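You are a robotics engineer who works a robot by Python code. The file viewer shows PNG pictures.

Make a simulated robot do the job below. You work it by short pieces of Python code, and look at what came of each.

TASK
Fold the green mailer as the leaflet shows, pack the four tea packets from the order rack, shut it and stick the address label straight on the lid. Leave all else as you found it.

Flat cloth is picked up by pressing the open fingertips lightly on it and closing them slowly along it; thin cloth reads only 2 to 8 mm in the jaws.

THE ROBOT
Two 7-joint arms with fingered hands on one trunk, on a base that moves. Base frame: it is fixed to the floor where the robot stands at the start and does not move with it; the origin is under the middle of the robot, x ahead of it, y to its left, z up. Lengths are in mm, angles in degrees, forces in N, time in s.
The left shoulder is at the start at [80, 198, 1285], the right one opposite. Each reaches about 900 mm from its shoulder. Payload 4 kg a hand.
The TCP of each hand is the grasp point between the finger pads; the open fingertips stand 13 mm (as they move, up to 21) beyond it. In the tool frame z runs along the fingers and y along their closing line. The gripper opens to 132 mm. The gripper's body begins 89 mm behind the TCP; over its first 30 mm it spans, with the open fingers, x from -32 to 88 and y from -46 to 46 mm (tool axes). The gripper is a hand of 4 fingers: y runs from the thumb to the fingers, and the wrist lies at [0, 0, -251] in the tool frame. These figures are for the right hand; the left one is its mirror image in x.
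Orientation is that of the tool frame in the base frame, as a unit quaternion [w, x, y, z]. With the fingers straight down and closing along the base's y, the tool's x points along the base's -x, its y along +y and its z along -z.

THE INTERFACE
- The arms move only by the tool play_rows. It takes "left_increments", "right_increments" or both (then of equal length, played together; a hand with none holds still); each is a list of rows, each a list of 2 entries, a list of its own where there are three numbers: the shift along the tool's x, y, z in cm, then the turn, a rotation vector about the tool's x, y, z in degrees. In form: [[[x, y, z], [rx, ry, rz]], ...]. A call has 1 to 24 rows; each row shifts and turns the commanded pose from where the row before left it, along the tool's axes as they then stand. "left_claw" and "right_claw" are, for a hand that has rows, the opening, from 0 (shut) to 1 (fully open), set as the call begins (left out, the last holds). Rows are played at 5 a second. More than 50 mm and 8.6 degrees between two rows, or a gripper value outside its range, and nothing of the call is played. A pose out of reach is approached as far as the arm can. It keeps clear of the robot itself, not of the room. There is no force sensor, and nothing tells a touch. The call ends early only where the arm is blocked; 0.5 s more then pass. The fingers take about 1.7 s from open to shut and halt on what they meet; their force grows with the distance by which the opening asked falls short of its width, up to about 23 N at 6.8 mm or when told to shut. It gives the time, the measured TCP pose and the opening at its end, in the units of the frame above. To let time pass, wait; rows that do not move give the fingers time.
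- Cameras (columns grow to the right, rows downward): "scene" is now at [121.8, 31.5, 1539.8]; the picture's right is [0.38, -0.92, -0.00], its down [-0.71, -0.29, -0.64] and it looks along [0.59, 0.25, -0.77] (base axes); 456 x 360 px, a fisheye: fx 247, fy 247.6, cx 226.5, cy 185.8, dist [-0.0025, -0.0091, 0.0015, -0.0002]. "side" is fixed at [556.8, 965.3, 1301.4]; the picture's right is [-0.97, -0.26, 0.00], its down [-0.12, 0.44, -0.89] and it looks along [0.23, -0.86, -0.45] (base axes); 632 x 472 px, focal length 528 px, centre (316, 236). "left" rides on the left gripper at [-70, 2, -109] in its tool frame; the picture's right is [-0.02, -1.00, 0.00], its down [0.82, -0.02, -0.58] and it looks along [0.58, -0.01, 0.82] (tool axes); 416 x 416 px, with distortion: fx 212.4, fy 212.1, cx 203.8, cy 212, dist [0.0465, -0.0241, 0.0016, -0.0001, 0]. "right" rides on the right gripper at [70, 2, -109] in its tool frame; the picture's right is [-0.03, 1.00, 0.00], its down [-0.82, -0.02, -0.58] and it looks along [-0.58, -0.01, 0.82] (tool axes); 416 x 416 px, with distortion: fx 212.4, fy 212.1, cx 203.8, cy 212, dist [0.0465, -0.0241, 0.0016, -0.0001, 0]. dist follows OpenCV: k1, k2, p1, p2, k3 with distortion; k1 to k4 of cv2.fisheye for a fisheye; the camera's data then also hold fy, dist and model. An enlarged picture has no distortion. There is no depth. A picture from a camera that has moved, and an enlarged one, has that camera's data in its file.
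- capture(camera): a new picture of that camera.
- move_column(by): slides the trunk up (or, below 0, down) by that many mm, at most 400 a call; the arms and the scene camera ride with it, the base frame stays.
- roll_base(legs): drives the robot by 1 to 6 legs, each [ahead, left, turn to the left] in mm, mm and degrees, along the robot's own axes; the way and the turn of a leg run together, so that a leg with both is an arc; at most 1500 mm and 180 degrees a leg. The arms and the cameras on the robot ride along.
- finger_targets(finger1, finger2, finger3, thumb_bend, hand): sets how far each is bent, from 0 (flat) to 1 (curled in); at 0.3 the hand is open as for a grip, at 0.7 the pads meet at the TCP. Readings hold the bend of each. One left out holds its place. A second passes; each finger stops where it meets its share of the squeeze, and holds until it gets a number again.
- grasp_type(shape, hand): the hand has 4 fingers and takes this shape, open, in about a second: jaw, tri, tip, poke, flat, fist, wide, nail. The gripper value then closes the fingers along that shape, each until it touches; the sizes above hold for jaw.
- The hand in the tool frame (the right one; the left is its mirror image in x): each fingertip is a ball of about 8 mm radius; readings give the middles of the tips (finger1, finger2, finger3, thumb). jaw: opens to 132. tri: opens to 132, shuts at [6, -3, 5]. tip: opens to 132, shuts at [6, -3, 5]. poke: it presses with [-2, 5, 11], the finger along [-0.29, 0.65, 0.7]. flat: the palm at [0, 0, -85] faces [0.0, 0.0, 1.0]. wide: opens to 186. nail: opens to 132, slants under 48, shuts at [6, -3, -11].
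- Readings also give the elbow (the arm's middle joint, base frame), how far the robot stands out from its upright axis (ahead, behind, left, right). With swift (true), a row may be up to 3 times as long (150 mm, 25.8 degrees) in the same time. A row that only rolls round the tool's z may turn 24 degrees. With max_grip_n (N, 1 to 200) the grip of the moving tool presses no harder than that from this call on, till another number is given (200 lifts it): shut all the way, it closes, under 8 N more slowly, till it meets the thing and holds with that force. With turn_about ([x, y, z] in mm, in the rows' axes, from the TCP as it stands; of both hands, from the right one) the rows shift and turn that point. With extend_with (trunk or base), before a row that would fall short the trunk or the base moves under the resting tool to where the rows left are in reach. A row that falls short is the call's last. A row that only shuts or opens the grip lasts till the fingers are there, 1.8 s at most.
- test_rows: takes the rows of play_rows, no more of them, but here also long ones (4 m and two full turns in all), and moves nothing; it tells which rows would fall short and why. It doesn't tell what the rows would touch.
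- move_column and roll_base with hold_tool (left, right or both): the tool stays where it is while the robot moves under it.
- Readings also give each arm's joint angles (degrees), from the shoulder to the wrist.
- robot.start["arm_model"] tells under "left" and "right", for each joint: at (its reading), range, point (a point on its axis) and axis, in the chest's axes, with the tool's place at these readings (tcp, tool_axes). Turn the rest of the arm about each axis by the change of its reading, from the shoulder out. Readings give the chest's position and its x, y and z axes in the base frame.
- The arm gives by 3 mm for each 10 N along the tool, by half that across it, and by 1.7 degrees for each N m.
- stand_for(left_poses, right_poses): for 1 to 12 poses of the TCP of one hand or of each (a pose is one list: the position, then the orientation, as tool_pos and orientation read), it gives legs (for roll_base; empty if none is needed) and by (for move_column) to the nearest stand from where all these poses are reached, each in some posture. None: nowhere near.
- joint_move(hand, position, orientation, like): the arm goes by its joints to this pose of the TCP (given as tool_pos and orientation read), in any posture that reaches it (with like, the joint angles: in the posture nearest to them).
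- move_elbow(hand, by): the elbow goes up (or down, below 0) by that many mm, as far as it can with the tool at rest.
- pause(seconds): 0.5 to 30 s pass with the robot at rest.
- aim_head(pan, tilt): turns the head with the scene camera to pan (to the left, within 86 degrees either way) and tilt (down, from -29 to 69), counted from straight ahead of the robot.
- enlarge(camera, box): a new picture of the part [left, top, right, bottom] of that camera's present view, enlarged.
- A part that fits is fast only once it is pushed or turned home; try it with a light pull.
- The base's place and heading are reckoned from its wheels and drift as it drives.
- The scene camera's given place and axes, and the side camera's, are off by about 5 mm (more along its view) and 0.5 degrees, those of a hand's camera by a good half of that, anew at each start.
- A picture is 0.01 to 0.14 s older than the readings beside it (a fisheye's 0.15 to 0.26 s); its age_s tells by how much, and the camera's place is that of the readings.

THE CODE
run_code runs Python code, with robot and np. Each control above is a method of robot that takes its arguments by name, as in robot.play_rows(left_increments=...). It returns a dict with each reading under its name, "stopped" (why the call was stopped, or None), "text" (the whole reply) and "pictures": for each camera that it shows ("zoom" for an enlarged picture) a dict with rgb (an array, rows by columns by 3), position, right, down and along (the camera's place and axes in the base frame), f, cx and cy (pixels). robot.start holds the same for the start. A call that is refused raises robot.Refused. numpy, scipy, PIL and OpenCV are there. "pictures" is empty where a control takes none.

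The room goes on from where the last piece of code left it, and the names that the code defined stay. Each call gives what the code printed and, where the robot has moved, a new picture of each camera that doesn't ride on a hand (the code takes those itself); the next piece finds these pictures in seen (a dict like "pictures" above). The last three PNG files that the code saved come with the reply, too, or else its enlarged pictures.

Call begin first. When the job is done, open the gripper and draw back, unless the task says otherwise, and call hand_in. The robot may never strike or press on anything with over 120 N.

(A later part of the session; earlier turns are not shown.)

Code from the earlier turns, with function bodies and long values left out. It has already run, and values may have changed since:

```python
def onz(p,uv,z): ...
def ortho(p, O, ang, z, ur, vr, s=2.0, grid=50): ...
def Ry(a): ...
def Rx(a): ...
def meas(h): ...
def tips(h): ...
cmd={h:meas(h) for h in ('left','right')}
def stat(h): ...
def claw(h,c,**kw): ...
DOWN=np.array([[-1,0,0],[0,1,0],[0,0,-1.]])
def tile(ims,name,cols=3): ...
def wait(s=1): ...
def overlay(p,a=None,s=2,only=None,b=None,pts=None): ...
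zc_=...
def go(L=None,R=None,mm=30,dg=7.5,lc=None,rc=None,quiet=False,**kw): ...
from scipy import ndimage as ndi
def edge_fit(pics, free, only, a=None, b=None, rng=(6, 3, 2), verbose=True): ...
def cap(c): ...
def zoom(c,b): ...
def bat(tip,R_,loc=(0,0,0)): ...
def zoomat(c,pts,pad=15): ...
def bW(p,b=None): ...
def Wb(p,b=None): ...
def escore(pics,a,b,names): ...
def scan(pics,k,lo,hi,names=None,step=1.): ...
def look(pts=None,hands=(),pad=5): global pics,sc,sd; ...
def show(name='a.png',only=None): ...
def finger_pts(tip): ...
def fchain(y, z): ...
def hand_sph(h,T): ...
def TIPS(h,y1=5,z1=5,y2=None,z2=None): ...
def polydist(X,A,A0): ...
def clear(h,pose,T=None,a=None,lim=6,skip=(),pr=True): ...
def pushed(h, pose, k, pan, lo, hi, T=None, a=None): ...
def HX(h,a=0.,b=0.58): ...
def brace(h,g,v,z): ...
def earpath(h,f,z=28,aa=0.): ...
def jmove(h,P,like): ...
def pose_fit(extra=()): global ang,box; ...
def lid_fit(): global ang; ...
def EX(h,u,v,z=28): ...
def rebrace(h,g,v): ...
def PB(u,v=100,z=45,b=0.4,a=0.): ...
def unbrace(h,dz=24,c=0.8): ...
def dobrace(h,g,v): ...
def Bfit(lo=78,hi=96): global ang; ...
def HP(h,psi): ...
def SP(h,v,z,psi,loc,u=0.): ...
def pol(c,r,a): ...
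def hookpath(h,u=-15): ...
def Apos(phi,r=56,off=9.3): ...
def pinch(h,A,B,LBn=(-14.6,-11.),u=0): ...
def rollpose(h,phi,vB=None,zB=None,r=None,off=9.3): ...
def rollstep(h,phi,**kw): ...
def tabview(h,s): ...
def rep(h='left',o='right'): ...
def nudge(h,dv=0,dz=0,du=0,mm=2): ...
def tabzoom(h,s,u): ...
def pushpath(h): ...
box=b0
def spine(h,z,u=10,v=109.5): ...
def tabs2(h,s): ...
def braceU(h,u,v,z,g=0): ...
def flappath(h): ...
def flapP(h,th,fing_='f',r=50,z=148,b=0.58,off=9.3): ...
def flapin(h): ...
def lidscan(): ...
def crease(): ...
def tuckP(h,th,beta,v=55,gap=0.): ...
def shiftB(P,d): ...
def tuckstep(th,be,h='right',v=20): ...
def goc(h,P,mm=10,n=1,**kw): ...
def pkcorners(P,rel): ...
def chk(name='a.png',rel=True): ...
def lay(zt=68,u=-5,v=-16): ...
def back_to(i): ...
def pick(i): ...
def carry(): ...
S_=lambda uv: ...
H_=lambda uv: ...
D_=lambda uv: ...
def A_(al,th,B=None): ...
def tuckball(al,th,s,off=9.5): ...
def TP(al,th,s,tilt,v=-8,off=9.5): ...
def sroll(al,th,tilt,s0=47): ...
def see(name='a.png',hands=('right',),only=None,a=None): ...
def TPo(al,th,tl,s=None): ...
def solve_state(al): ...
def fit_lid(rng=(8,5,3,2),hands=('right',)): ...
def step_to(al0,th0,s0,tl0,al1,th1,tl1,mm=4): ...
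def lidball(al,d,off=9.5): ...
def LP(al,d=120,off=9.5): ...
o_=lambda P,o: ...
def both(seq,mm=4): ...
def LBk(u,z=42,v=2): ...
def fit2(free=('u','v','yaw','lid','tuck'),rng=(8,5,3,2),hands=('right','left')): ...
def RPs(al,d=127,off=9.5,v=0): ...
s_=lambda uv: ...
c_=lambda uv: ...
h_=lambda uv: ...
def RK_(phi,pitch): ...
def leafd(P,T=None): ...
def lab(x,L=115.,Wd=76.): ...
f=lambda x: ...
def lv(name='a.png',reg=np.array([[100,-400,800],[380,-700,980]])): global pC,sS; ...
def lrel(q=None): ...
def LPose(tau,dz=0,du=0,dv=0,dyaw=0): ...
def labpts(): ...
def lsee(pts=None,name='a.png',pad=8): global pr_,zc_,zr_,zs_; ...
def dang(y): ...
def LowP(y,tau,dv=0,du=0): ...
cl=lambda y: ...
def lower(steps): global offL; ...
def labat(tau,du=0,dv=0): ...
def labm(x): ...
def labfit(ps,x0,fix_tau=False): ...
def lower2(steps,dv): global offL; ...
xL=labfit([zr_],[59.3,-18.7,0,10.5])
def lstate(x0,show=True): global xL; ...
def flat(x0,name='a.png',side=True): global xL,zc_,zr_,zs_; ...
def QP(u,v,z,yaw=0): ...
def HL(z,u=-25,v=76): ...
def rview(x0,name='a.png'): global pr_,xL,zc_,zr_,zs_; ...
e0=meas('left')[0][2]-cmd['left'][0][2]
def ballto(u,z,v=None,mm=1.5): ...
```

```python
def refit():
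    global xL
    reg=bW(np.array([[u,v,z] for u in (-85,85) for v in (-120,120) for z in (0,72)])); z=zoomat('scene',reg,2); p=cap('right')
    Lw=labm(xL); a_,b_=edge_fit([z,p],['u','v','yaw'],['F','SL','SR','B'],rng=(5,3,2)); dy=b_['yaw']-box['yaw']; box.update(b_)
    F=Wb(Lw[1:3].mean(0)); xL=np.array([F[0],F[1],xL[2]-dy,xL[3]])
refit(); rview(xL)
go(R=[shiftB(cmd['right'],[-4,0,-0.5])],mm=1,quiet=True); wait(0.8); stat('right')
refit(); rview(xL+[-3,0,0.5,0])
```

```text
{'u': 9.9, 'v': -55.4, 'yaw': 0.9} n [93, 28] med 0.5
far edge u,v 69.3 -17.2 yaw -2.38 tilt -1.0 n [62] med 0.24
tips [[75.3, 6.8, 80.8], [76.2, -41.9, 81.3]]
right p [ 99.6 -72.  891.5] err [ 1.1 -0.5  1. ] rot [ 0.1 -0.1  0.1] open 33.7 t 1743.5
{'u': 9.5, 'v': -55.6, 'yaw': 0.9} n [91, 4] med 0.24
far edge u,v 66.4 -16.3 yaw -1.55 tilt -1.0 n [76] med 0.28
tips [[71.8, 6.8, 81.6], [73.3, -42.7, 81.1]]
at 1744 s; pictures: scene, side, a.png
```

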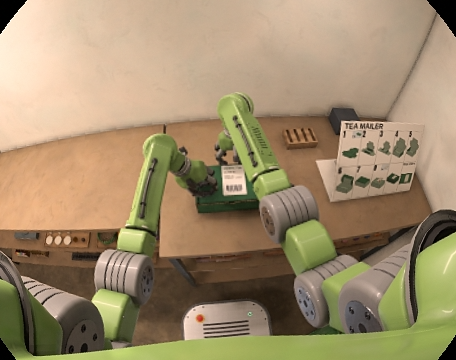

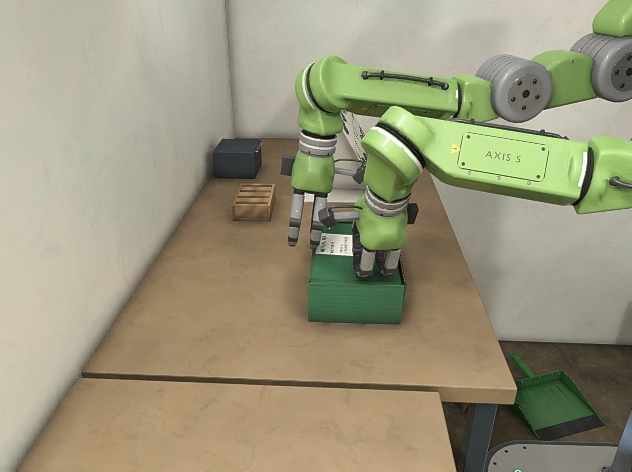

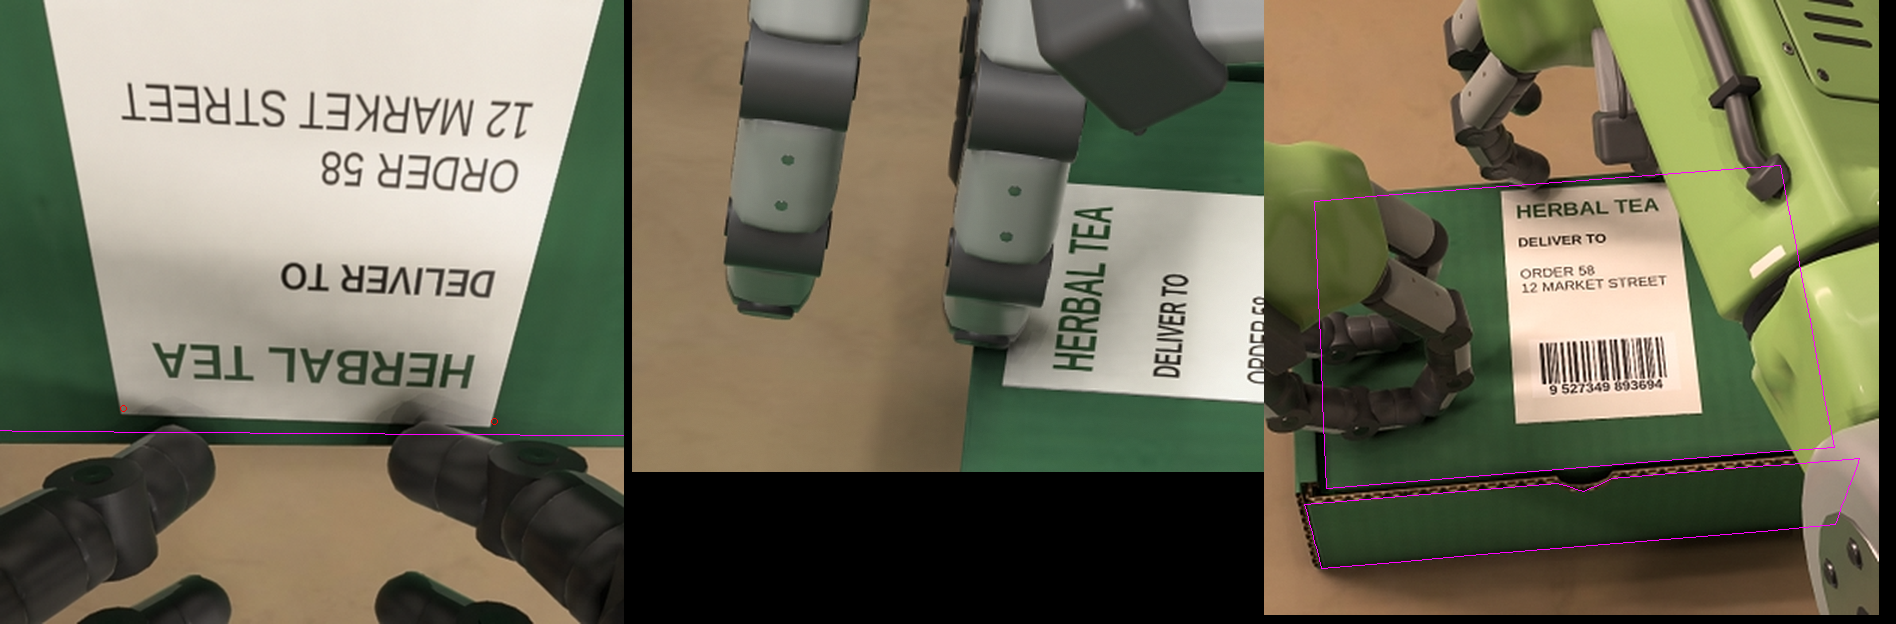

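```python
go(R=[shiftB(cmd['right'],[-4,-0.3,-0.1])],mm=1,quiet=True); wait(0.8)
refit(); rview(xL+[-3.5,0,0.7,0])
go(R=[shiftB(cmd['right'],[-3.5,-0.3,-0.1])],mm=1,quiet=True); wait(0.8); stat('right')
refit(); rview(xL+[-3,0,0.6,0])
```

```text
{'u': 10.2, 'v': -55.6, 'yaw': 0.7} n [90, 31] med 0.69
far edge u,v 62.3 -15.7 yaw -0.64 tilt -1.0 n [74] med 0.26
tips [[67.3, 7.0, 81.9], [69.3, -43.3, 82.1]]
right p [ 91.5 -72.5 890.7] err [ 0.5 -0.3  0.4] rot [ 0.2 -0.1  0.1] open 33.5 t 1747.5
{'u': 9.8, 'v': -55.5, 'yaw': 0.8} n [93, 27] med 0.49
far edge u,v 58.8 -15.0 yaw 0.41 tilt -1.0 n [72] med 0.25
tips [[63.4, 6.4, 80.9], [65.4, -44.0, 81.0]]
at 1748 s; pictures: scene, side, a.png
```

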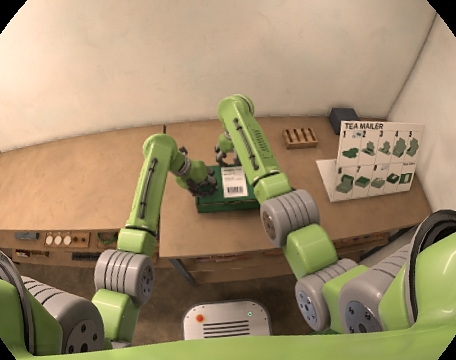

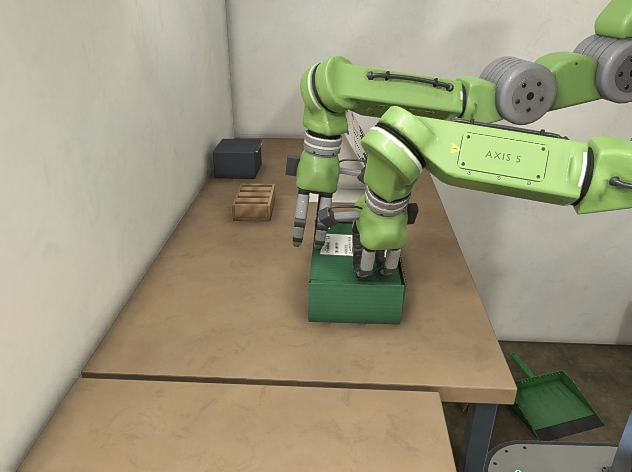

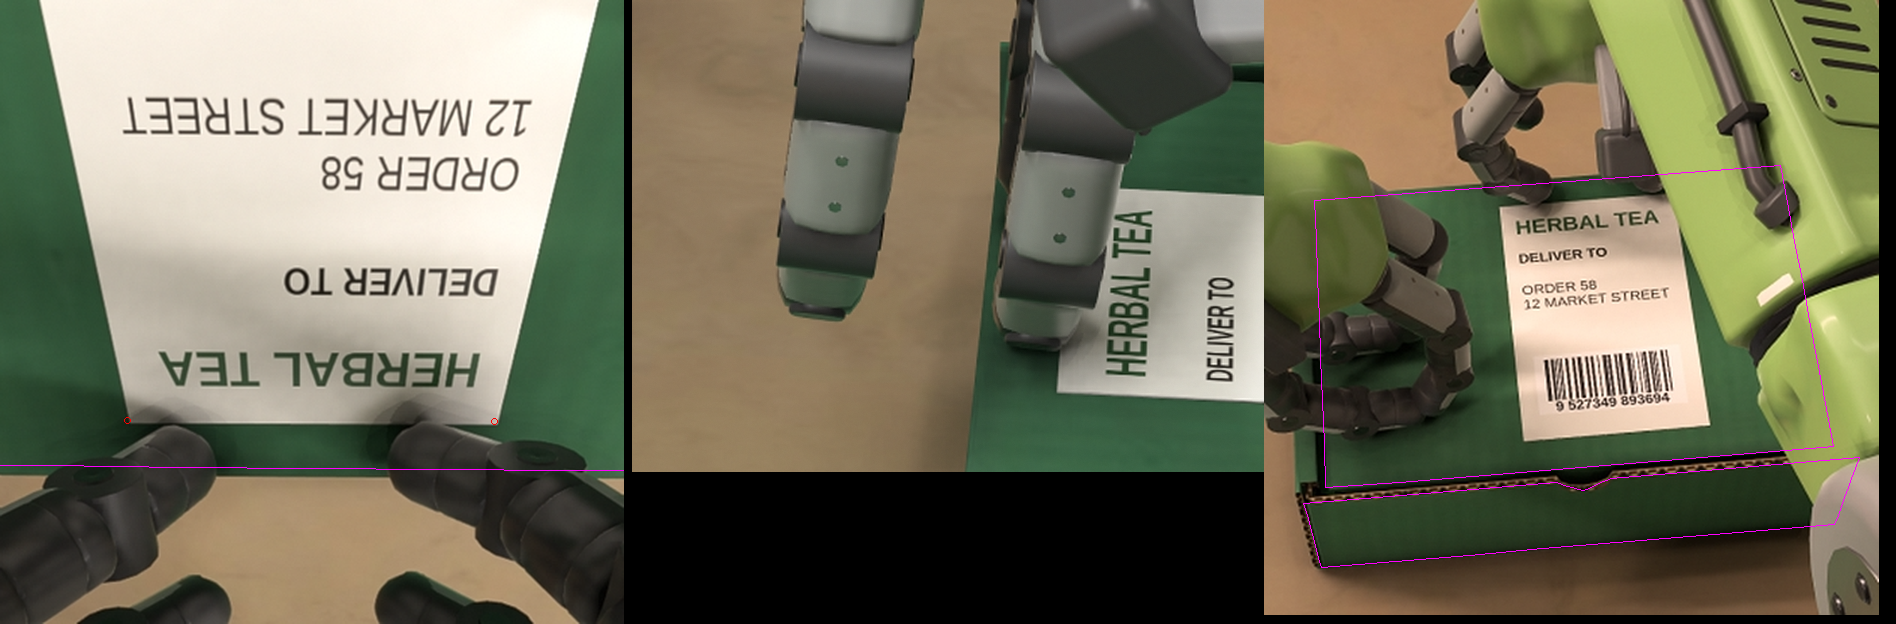

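```python
go(R=[shiftB(cmd['right'],[2,0,6])],mm=2,quiet=True); go(R=[shiftB(cmd['right'],[0,0,40])],mm=10,quiet=True)
go(L=[shiftB(cmd['left'],[0,0,10])],mm=3,quiet=True); go(L=[shiftB(cmd['left'],[0,90,70])],mm=18,quiet=True)
go(R=[(np.array([45,-200,990.]),Rx(30)@DOWN)],mm=18,dg=5,quiet=True); wait(0.8)
def measure_label(name='a.png'):
    reg=bW(np.array([[u,v,z] for u in (-85,85) for v in (-120,120) for z in (0,72)])); z=zoomat('scene',reg,2)
    a_,b_=edge_fit([z],['u','v','yaw'],['F','SL','SR','B'],rng=(5,3,2)); box.update(b_)
    z2=zoomat('scene',bW(np.array([[u,v,72] for u in (-80,80) for v in (-116,116)])),1)
    s=4.; im=ortho(z2,(box['u'],box['v']),box['yaw'],802.5+71,(-90,90),(-125,125),s=s,grid=0); A=np.array(im).astype(np.float32)
    toU=lambda y:90-y/s; toV=lambda x:125-x/s; Y=lambda u:int((90-u)*s); X=lambda v:int((125-v)*s)
    R_=ndi.gaussian_filter(A[...,0],1.0); G=ndi.gaussian_filter(A[...,1],1.0)
    def line(vals,ts): p=np.polyfit(ts,vals,1); return p
    out={}
    us=np.arange(-45,50,3.)
    for nm,v0 in (('label L',23),('label R',-53)):
        out[nm]=line([toV(X(v0+8)+np.abs(np.gradient(R_[Y(u),X(v0+8):X(v0-8)])).argmax()) for u in us],us)
    us=np.arange(-58,60,3.)
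    for nm,v0 in (('gap L',104.5),('gap R',-104.5)):
        out[nm]=line([toV(X(v0+5)+G[Y(u),X(v0+5):X(v0-5)].argmin()) for u in us],us)
    vs=np.arange(-45,15,3.)
    for nm,u0 in (('label far',58),('label near',-56)):
        out[nm]=line([toU(Y(u0+7)+np.abs(np.gradient(R_[Y(u0+7):Y(u0-7),X(v)])).argmax()) for v in vs],vs)
    vs=np.arange(-95,96,4.)
    out['hinge']=line([toU(Y(79)+np.abs(np.gradient(R_[Y(79):Y(67),X(v)])).argmax()) for v in vs],vs)
    for k,p in out.items(): print(k,'at %.1f slope %.2f deg'%(p[1],np.degrees(np.arctan(p[0]))))
    tile([ortho(z2,(box['u'],box['v']),box['yaw'],802.5+71,(-90,90),(-125,125),s=s,grid=20),overlay(cap('right'),s=1.7,only=[])],name,2)
measure_label()
```

```text
{'u': 9.9, 'v': -54.6, 'yaw': 1.4} n [169] med 0.68
label L at 21.7 slope -0.76 deg
label R at -54.4 slope 0.52 deg
gap L at 103.4 slope -0.11 deg
gap R at -105.2 slope -0.67 deg
label far at 59.6 slope 1.18 deg
label near at -56.9 slope 0.19 deg
hinge at 73.3 slope 0.36 deg
at 1757 s; pictures: scene, side, a.png
```

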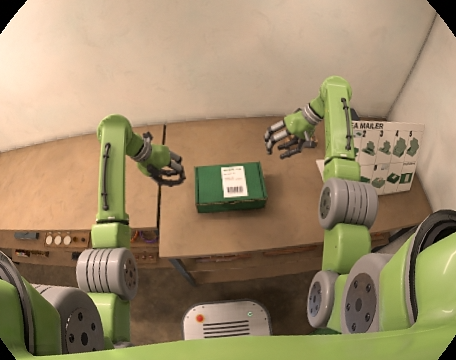

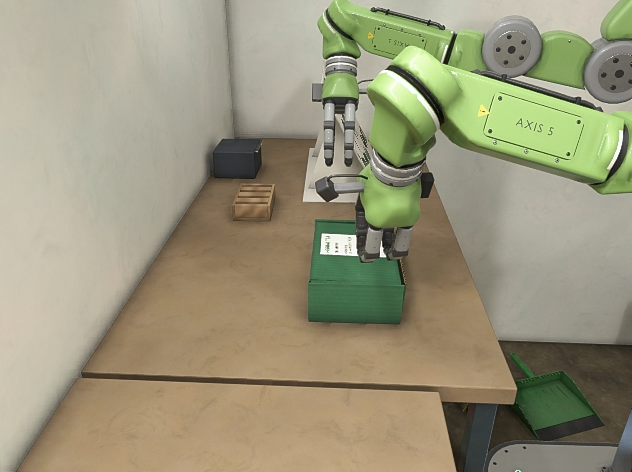

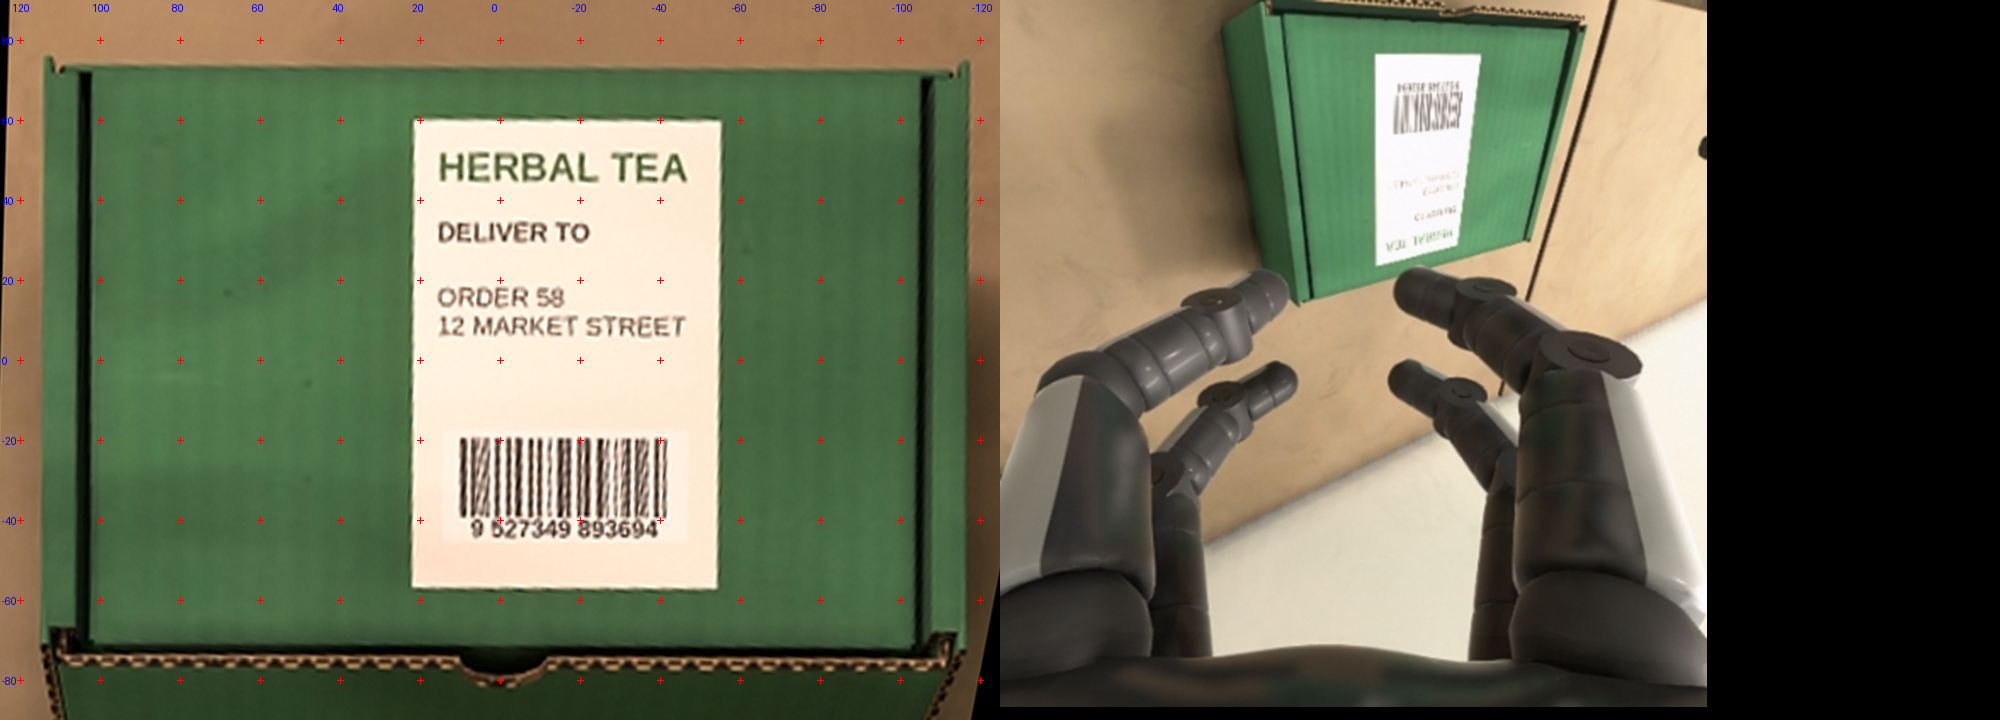

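```python
RPz=Ry(-1)@DOWN
def PP(u,v,z): return bat([u,v,z],RPz,[0,0,5.3])
def pressat(u,v,depth=6.0,hold=1.5,first=False):
    global offP
    if first:
        goc('right',PP(u,v,90),mm=8); wait(0.5); offP=cmd['right'][0]-meas('right')[0]
    else: go(R=[o_(PP(u,v,90),offP)],mm=8,quiet=True); wait(0.5)
    e0=meas('right')[0][2]-cmd['right'][0][2]
    go(R=[o_(PP(u,v,82),offP)],mm=2,quiet=True)
    go(R=[o_(PP(u,v,80.3-depth),offP)],mm=1.5,quiet=True); wait(hold)
    print((u,v),'give %.1f'%(meas('right')[0][2]-cmd['right'][0][2]-e0),np.round(Wb(tips('right')),1).tolist())
    go(R=[o_(PP(u,v,82),offP)],mm=2,quiet=True); go(R=[o_(PP(u,v,91),offP)],mm=4,quiet=True)
go(R=[PP(1,-16,125)],mm=18,dg=5,quiet=True,rc=0.26)
pressat(1,-16,first=True); wait(0.5)
xL=np.array([59,-16,0,-1.]); rview(xL)
```

```text
right at [ 11.8 -70.8 898.1] resid [ 0.6 -0.2  0.3]
(1, -16) give 2.7 [[-17.4, 8.2, 77.1], [18.5, 7.7, 78.0], [19.3, -41.8, 77.4], [-17.1, -42.2, 77.0]]
far edge u,v 58.4 -16.7 yaw -0.24 tilt -1.0 n [40] med 0.18
tips [[-17.6, 9.5, 91.1], [-17.2, -40.9, 91.1]]
at 1769 s; pictures: scene, side, a.png
```

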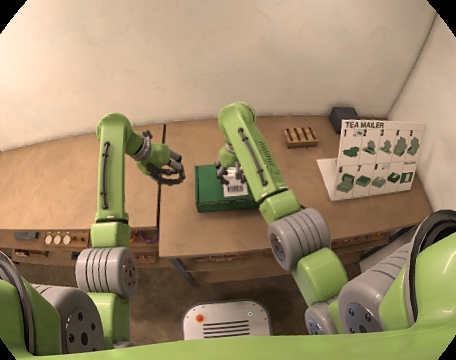

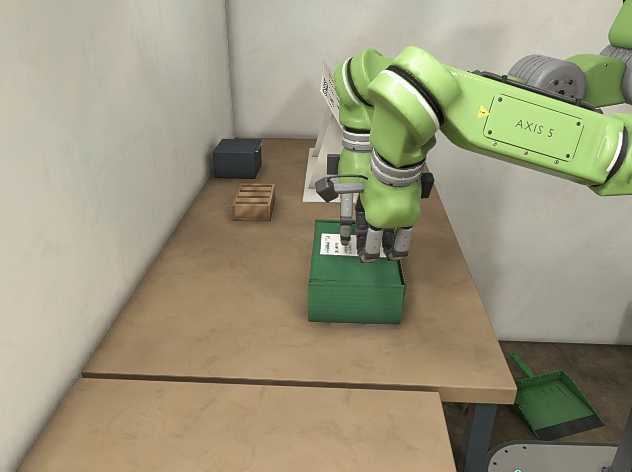

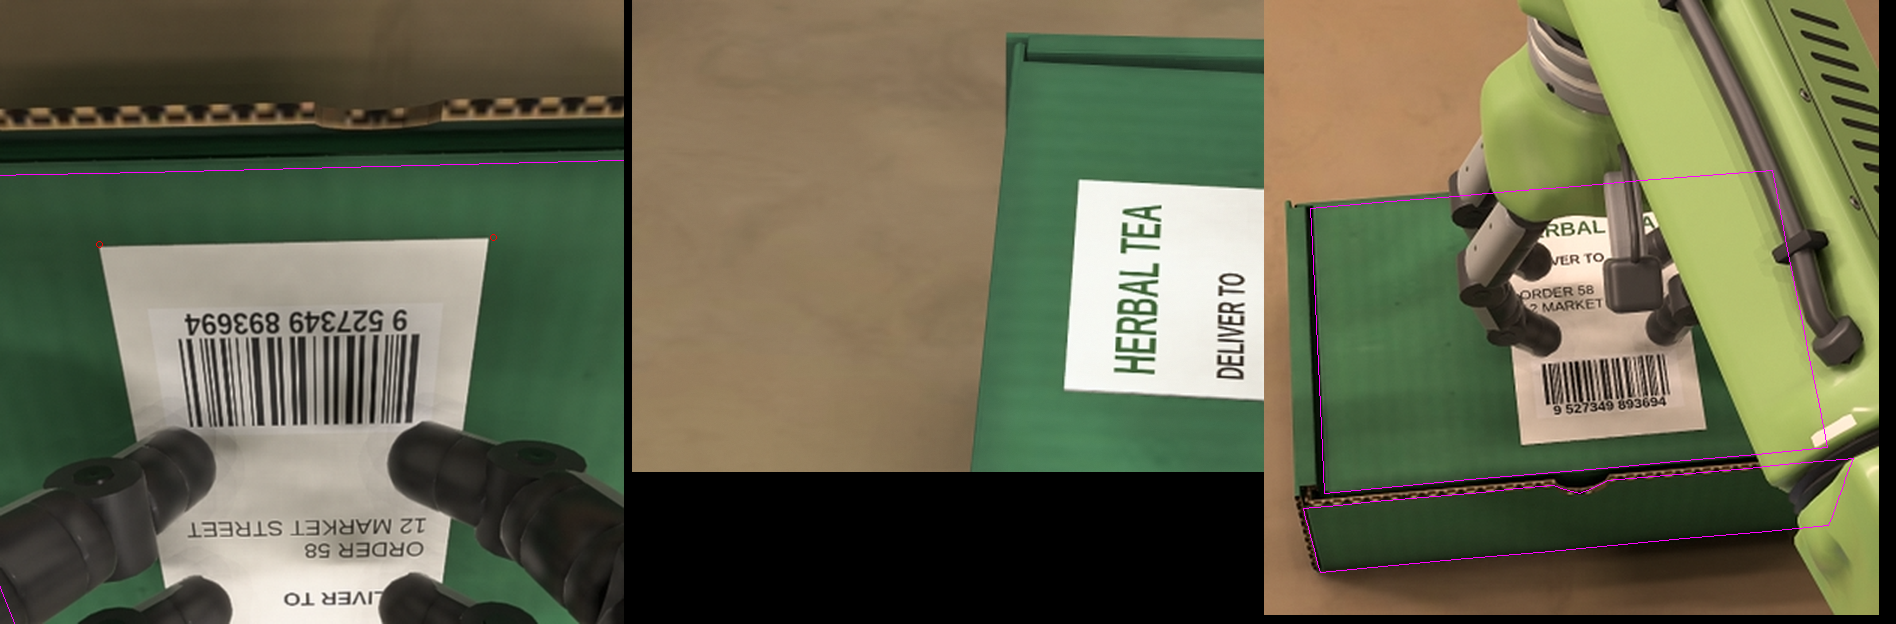

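```python
for u in (30,-28,1): pressat(u,-16,depth=8.5)
claw('right',0.0); wait(0.8)
for u in (28,-26,1): pressat(u,-16,depth=8.0,hold=1.0)
go(R=[PP(1,-16,125)],mm=10,quiet=True,rc=0.26)
go(R=[(np.array([45,-200,990.]),Rx(30)@DOWN)],mm=18,dg=5,quiet=True); wait(0.8)
measure_label()
```

```text
(30, -16) give 8.7 [[11.6, 8.3, 78.1], [48.1, 8.4, 80.3], [47.5, -41.2, 80.4], [12.0, -42.0, 79.6]]
(-28, -16) give 6.3 [[-46.3, 7.8, 77.9], [-9.5, 6.9, 79.3], [-9.8, -42.2, 79.7], [-46.0, -43.2, 78.5]]
(1, -16) give 8.5 [[-16.7, 8.8, 78.9], [18.7, 8.1, 80.2], [19.5, -41.8, 79.3], [-16.2, -42.2, 79.3]]
(28, -16) give 7.8 [[9.4, -11.9, 78.7], [45.8, -11.0, 79.9], [45.3, -21.1, 80.4], [10.4, -22.6, 78.8]]
(-26, -16) give 5.2 [[-45.4, -10.8, 77.1], [-9.0, -9.8, 78.2], [-9.5, -19.9, 78.6], [-44.4, -21.5, 77.1]]
(1, -16) give 6.5 [[-17.0, -10.7, 77.5], [19.4, -9.7, 78.5], [19.0, -19.8, 79.0], [-15.9, -21.4, 77.6]]
{'u': 9.8, 'v': -54.6, 'yaw': 1.1} n [146] med 0.38
label L at 22.0 slope 0.06 deg
label R at -54.4 slope 0.76 deg
gap L at 103.4 slope 0.23 deg
gap R at -105.2 slope -0.37 deg
label far at 59.9 slope -0.43 deg
label near at -54.9 slope -0.10 deg
hinge at 75.3 slope 0.02 deg
at 1827 s; pictures: scene, side, a.png
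```

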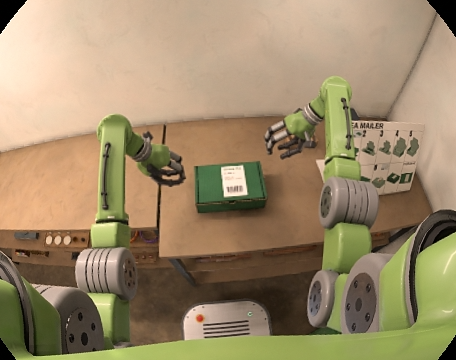

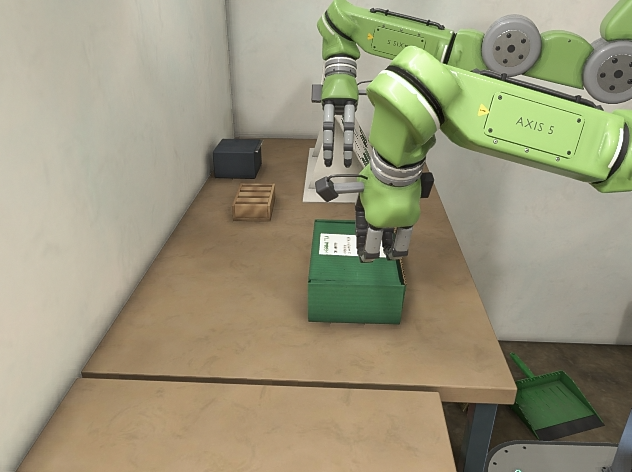

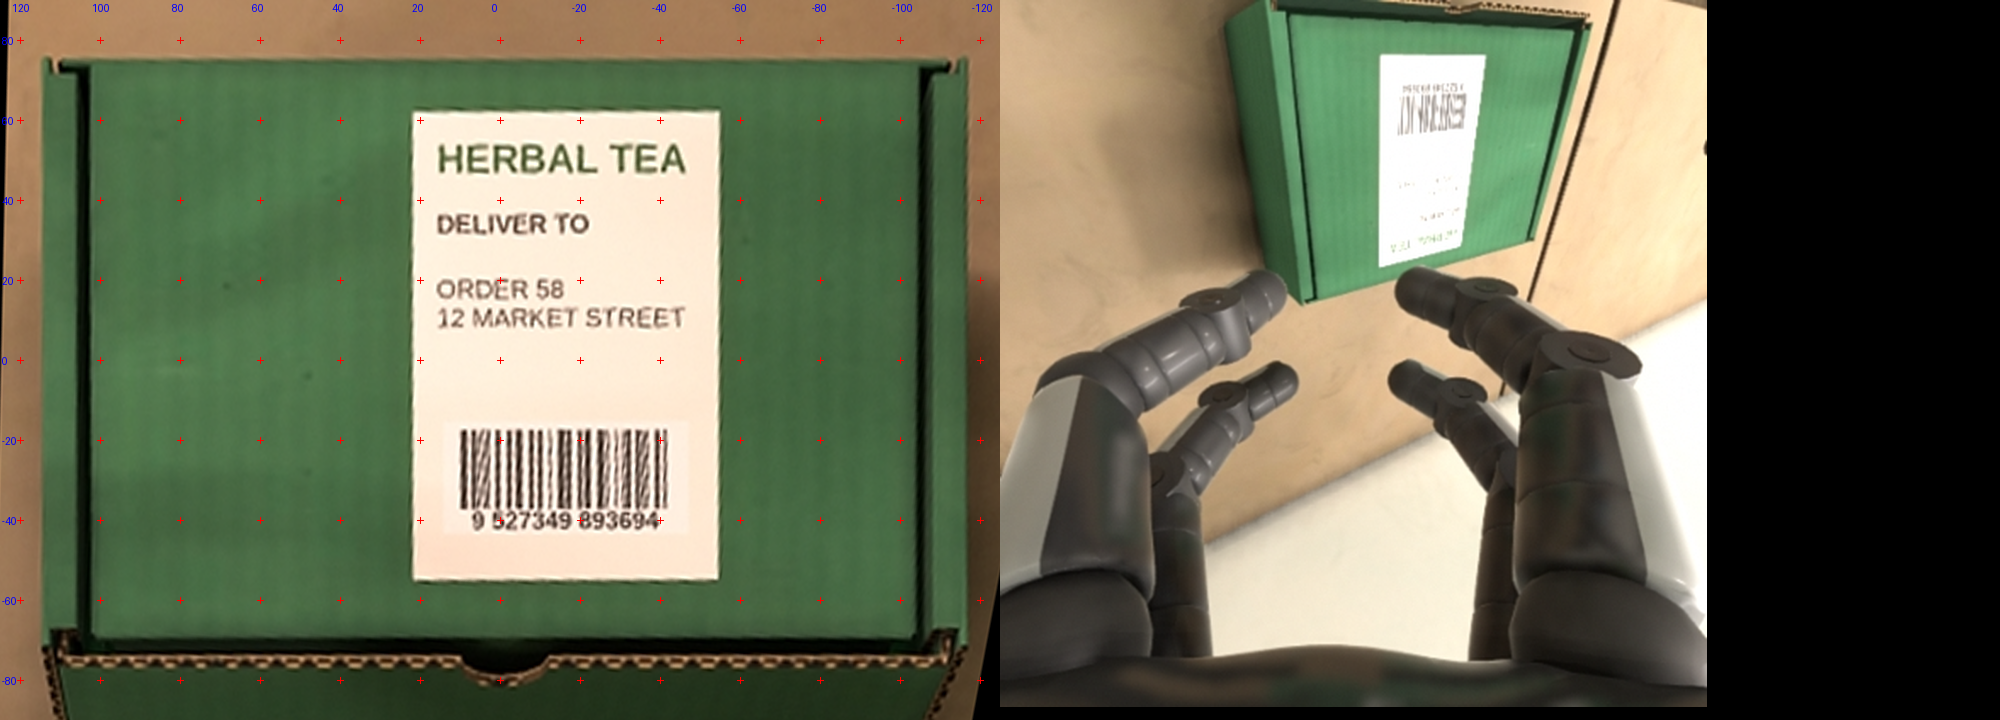

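```python
box.update(u=9.8,v=-54.6,yaw=1.1)
go(R=[PP(2,-29,125)],mm=18,dg=5,quiet=True,rc=0.758); goc('right',PP(2,-29,88),mm=8); wait(0.8)
offP=cmd['right'][0]-meas('right')[0]; e0=-offP[2]
def edge_px():
    z=zoom('right',[100,20,330,200]); return z
for z_ in (82,80.5,79,78,77):
    go(R=[o_(PP(2,-29,z_),offP)],mm=2,quiet=True); wait(0.5); g=meas('right')[0][2]-cmd['right'][0][2]-e0
    print(z_,'give %.1f'%g,np.round(Wb(tips('right')),1).tolist())
    if g>1.0: break
t0=cap('right')
claw('right',0.70); wait(0.5); claw('right',0.64); wait(0.8); t1=cap('right'); print(np.round(Wb(tips('right')),1).tolist())
go(R=[o_(PP(2,-29,90),offP)],mm=3,quiet=True)
tile([overlay(t0,s=2,only=[]),overlay(t1,s=2,only=[])],'b.png',2)
go(R=[PP(1,-16,125)],mm=10,quiet=True,rc=0.26)
go(R=[(np.array([45,-200,990.]),Rx(30)@DOWN)],mm=18,dg=5,quiet=True); wait(0.8)
measure_label()
```

```text
right at [ 11.8 -83.7 896.5] resid [-0.4 -0.1  0.7]
82 give -1.6 [[-13.5, 29.6, 81.0], [21.8, 29.3, 81.1], [21.8, -87.5, 80.4], [-14.6, -86.8, 80.3]]
80.5 give -0.5 [[-15.0, 30.7, 80.6], [20.3, 30.5, 80.7], [20.4, -86.3, 80.0], [-16.0, -85.6, 79.9]]
79 give -1.1 [[-13.7, 30.3, 78.5], [21.6, 30.1, 78.6], [21.6, -86.7, 77.9], [-14.8, -86.1, 77.8]]
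78 give -0.8 [[-14.1, 30.6, 77.7], [21.2, 30.4, 77.8], [21.5, -86.4, 77.4], [-14.9, -85.8, 77.2]]
77 give 0.3 [[-14.5, 29.7, 77.7], [20.8, 29.6, 77.9], [21.1, -87.2, 77.5], [-15.3, -86.7, 77.3]]
[[-14.7, 23.0, 77.6], [20.9, 23.7, 78.5], [21.1, -82.5, 79.4], [-14.8, -79.5, 78.7]]
{'u': 10.0, 'v': -59.3, 'yaw': 2.1} n [100] med 0.18
label L at 15.3 slope 0.15 deg
label R at -55.7 slope -6.66 deg
gap L at 99.7 slope 0.00 deg
gap R at -109.2 slope 0.01 deg
label far at 61.6 slope -0.34 deg
label near at -54.9 slope -0.19 deg
hinge at 75.4 slope -0.08 deg
at 1848 s; pictures: scene, side, b.png, a.png
```

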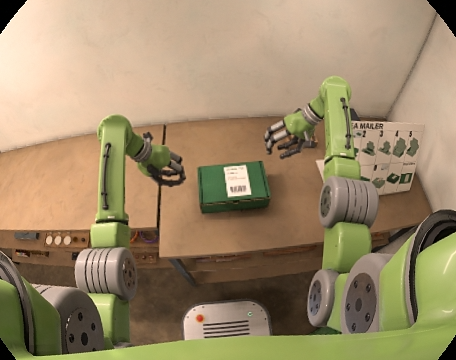

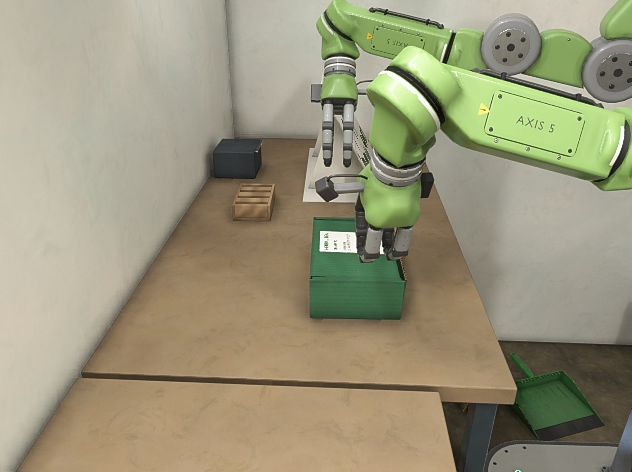

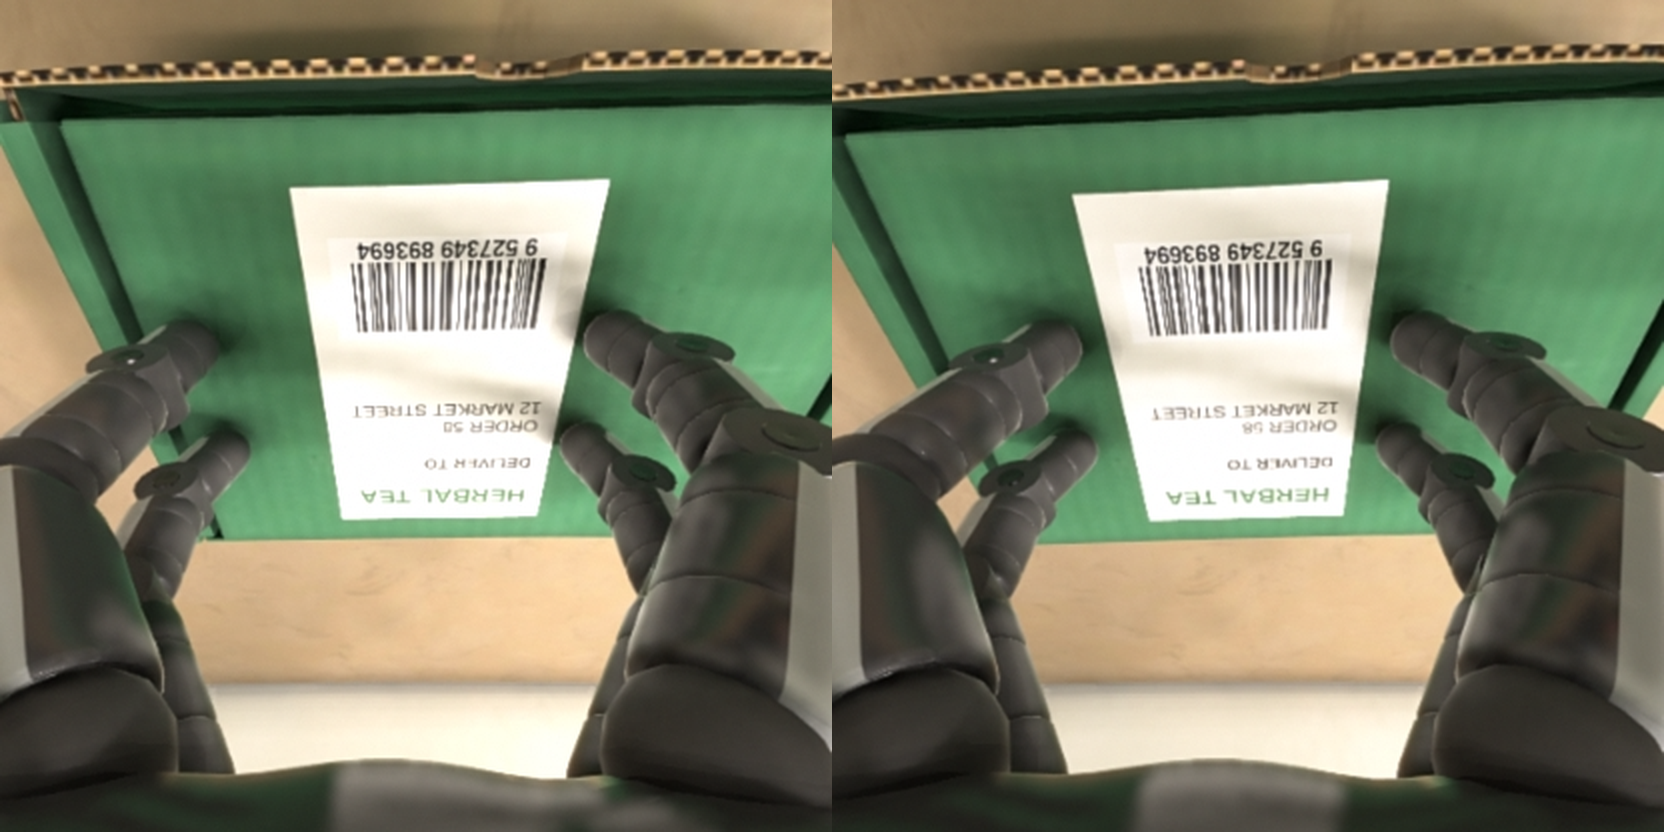

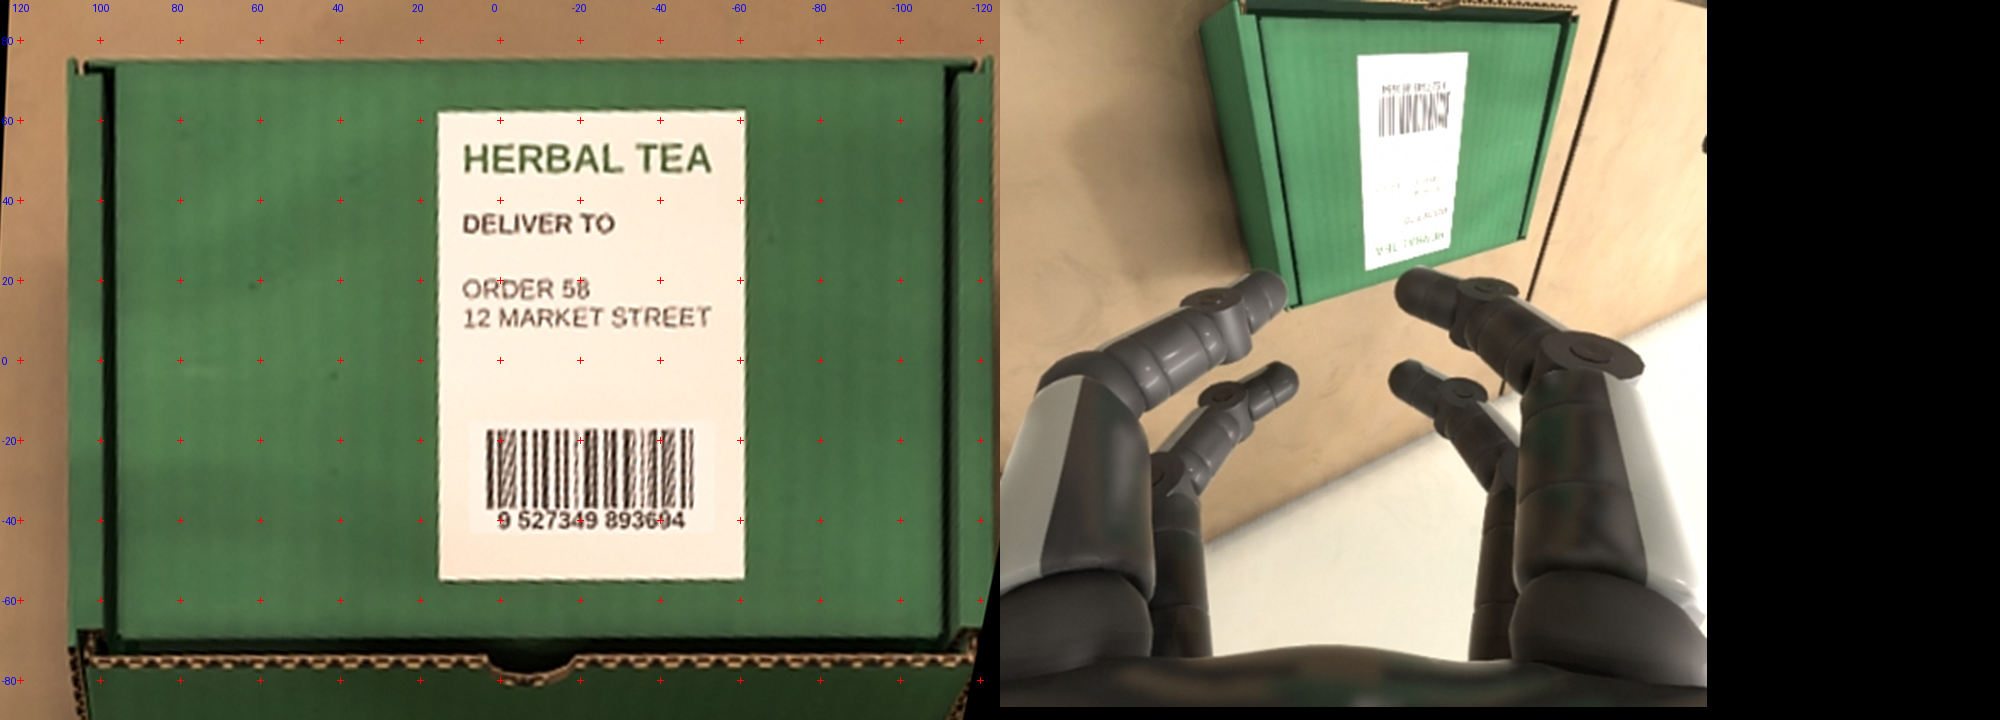

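```python
box['v']-=6; measure_label()
goc('left',HL(110,-20,70),mm=15); goc('left',HL(86,-20,66),mm=6); wait(0.5); e0=meas('left')[0][2]-cmd['left'][0][2]
for k in range(10):
    go(L=[shiftB(cmd['left'],[0,0,-1.5])],mm=2,quiet=True); e=meas('left')[0][2]-cmd['left'][0][2]-e0
    if e>4.0: break
print('left give',e,np.round(Wb(tips('left'))[:,2],1))
go(R=[QP(72,-40,135)],mm=18,dg=5,quiet=True); goc('right',QP(72,-16,88),mm=8); wait(0.8)
offP=cmd['right'][0]-meas('right')[0]
go(R=[o_(QP(72,-16,80.0),offP)],mm=2,quiet=True); wait(0.8); print(np.round(Wb(tips('right'))[[0,3]],1).tolist(),meas('right')[0]-cmd['right'][0]+offP)
ta=zoom('right',[90,0,320,230])
go(R=[o_(QP(61,-16,80.0),offP)],mm=1,quiet=True); wait(0.8); print(np.round(Wb(tips('right'))[[0,3]],1).tolist(),meas('right')[0]-cmd['right'][0]+offP)
tb=zoom('right',[90,0,320,230])
tile([overlay(ta,s=2,only=[]),overlay(tb,s=2,only=[])],'a.png',2)
```

```text
{'u': 10.6, 'v': -65.7, 'yaw': 2.4} n [158] med 0.42
label L at 21.6 slope -1.32 deg
label R at -54.5 slope -0.31 deg
gap L at 103.6 slope 0.03 deg
gap R at -104.9 slope -0.55 deg
label far at 61.3 slope 2.76 deg
label near at -55.1 slope 0.05 deg
hinge at 75.0 slope 0.13 deg
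left at [-12.3   6.3 917.6] resid [0.3 0.7 0.6]
left at [-12.6   1.4 892.4] resid [-0.1 -0.2 -0.6]
left give 4.899999999999977 [75.8 74.9 78.3 79.2]
right at [101.8 -78.5 897.2] resid [ 1.6 -0.5 -1.1]
[[70.6, 9.8, 80.4], [71.1, -40.0, 81.3]] [-1.3  1.4  0.7]
[[60.0, 10.2, 81.0], [60.6, -39.8, 81.2]] [-0.8  1.7  0.6]
at 1868 s; pictures: scene, side, a.png
```

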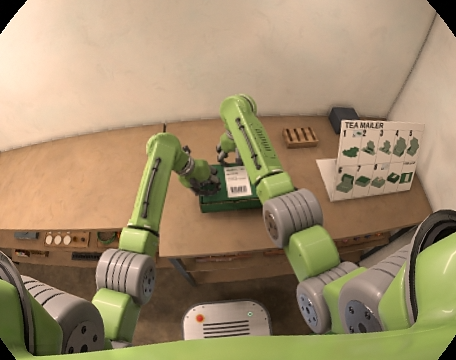

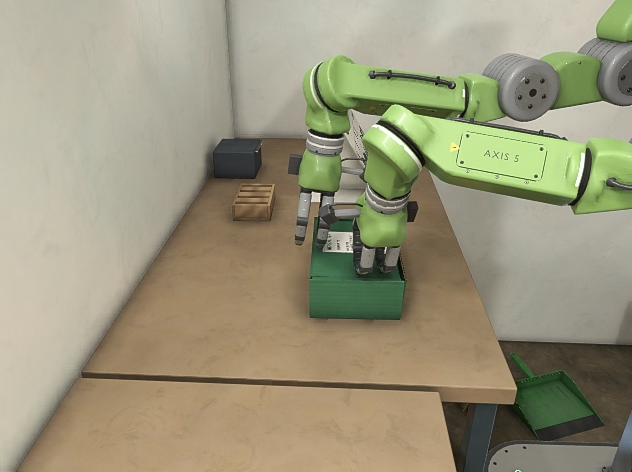

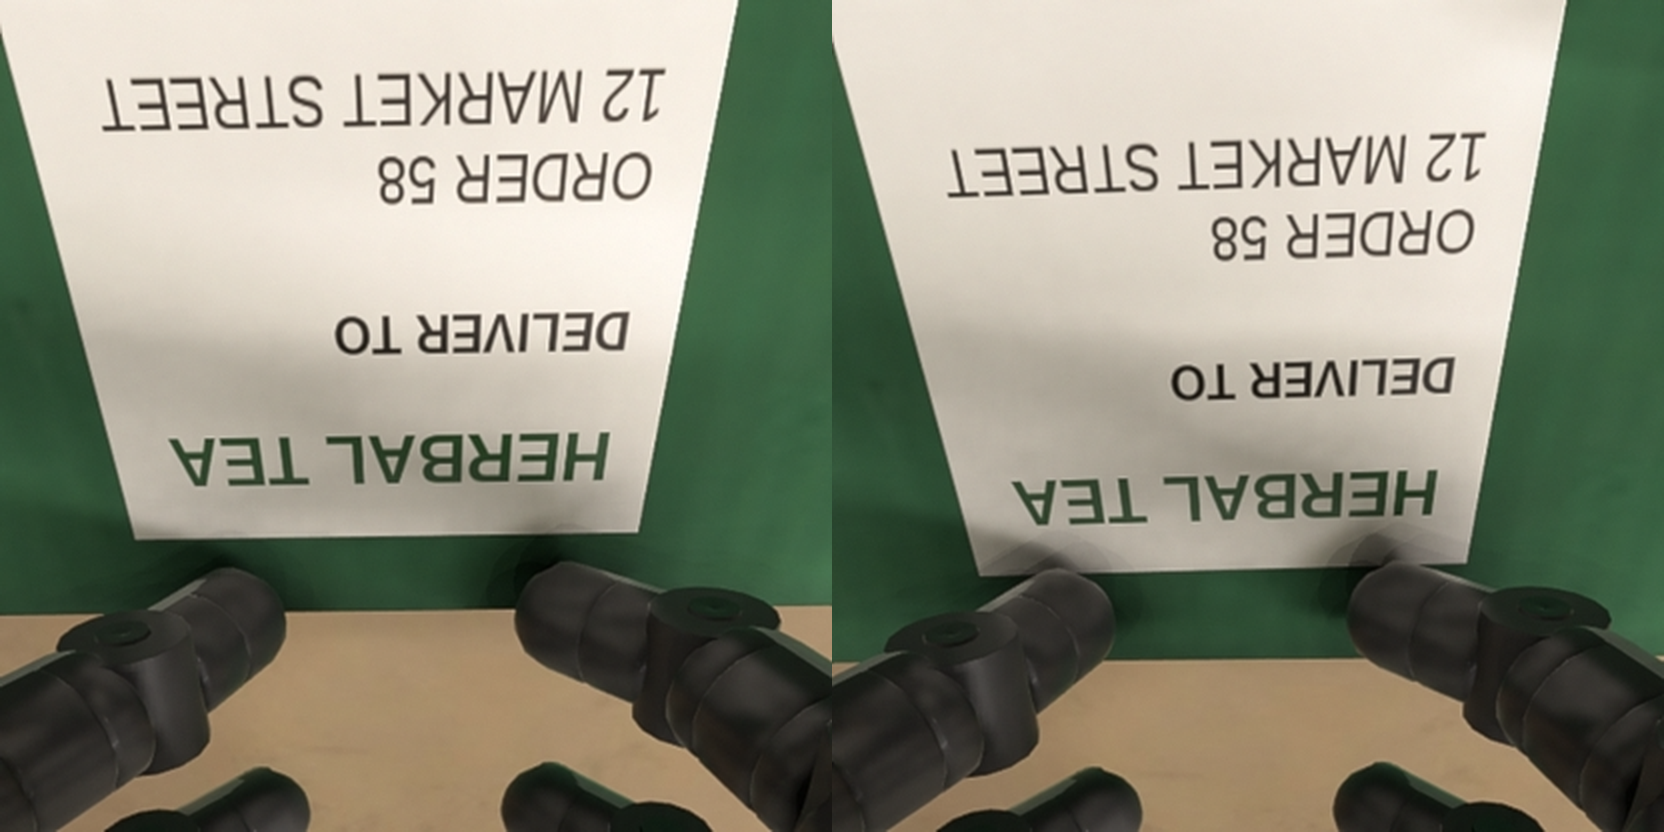

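```python
f2=lambda uv,o=0:(np.array(uv)-[o,0]+0.5)/2-0.5
for z,o,pts in ((ta,0,((135,540),(638,532),(10,615),(820,605))),(tb,832,((981,576),(1467,563),(842,661),(1655,656)))):
    print([np.round(Wb(onz(z,f2(uv,o),802.5+72.3))[:2],1).tolist() for uv in pts])
go(R=[shiftB(cmd['right'],[2,0,6])],mm=2,quiet=True); go(R=[shiftB(cmd['right'],[0,0,40])],mm=10,quiet=True)
go(L=[shiftB(cmd['left'],[0,0,12])],mm=3,quiet=True); go(L=[shiftB(cmd['left'],[0,90,70])],mm=18,quiet=True)
go(R=[(np.array([45,-200,990.]),Rx(30)@DOWN)],mm=18,dg=5,quiet=True); wait(0.8)
measure_label()
```

```text
[[59.3, -54.7], [59.1, 20.9], [72.0, -78.3], [72.2, 52.6]]
[[56.4, -53.5], [55.6, 22.3], [72.0, -81.2], [74.0, 57.9]]
{'u': 10.1, 'v': -65.7, 'yaw': 1.9} n [161] med 0.48
label L at 22.0 slope 0.49 deg
label R at -54.3 slope 0.66 deg
gap L at 103.6 slope 0.05 deg
gap R at -104.9 slope -0.50 deg
label far at 57.1 slope -0.98 deg
label near at -59.9 slope -0.98 deg
hinge at 74.8 slope 0.10 deg
at 1878 s; pictures: scene, side, a.png
```

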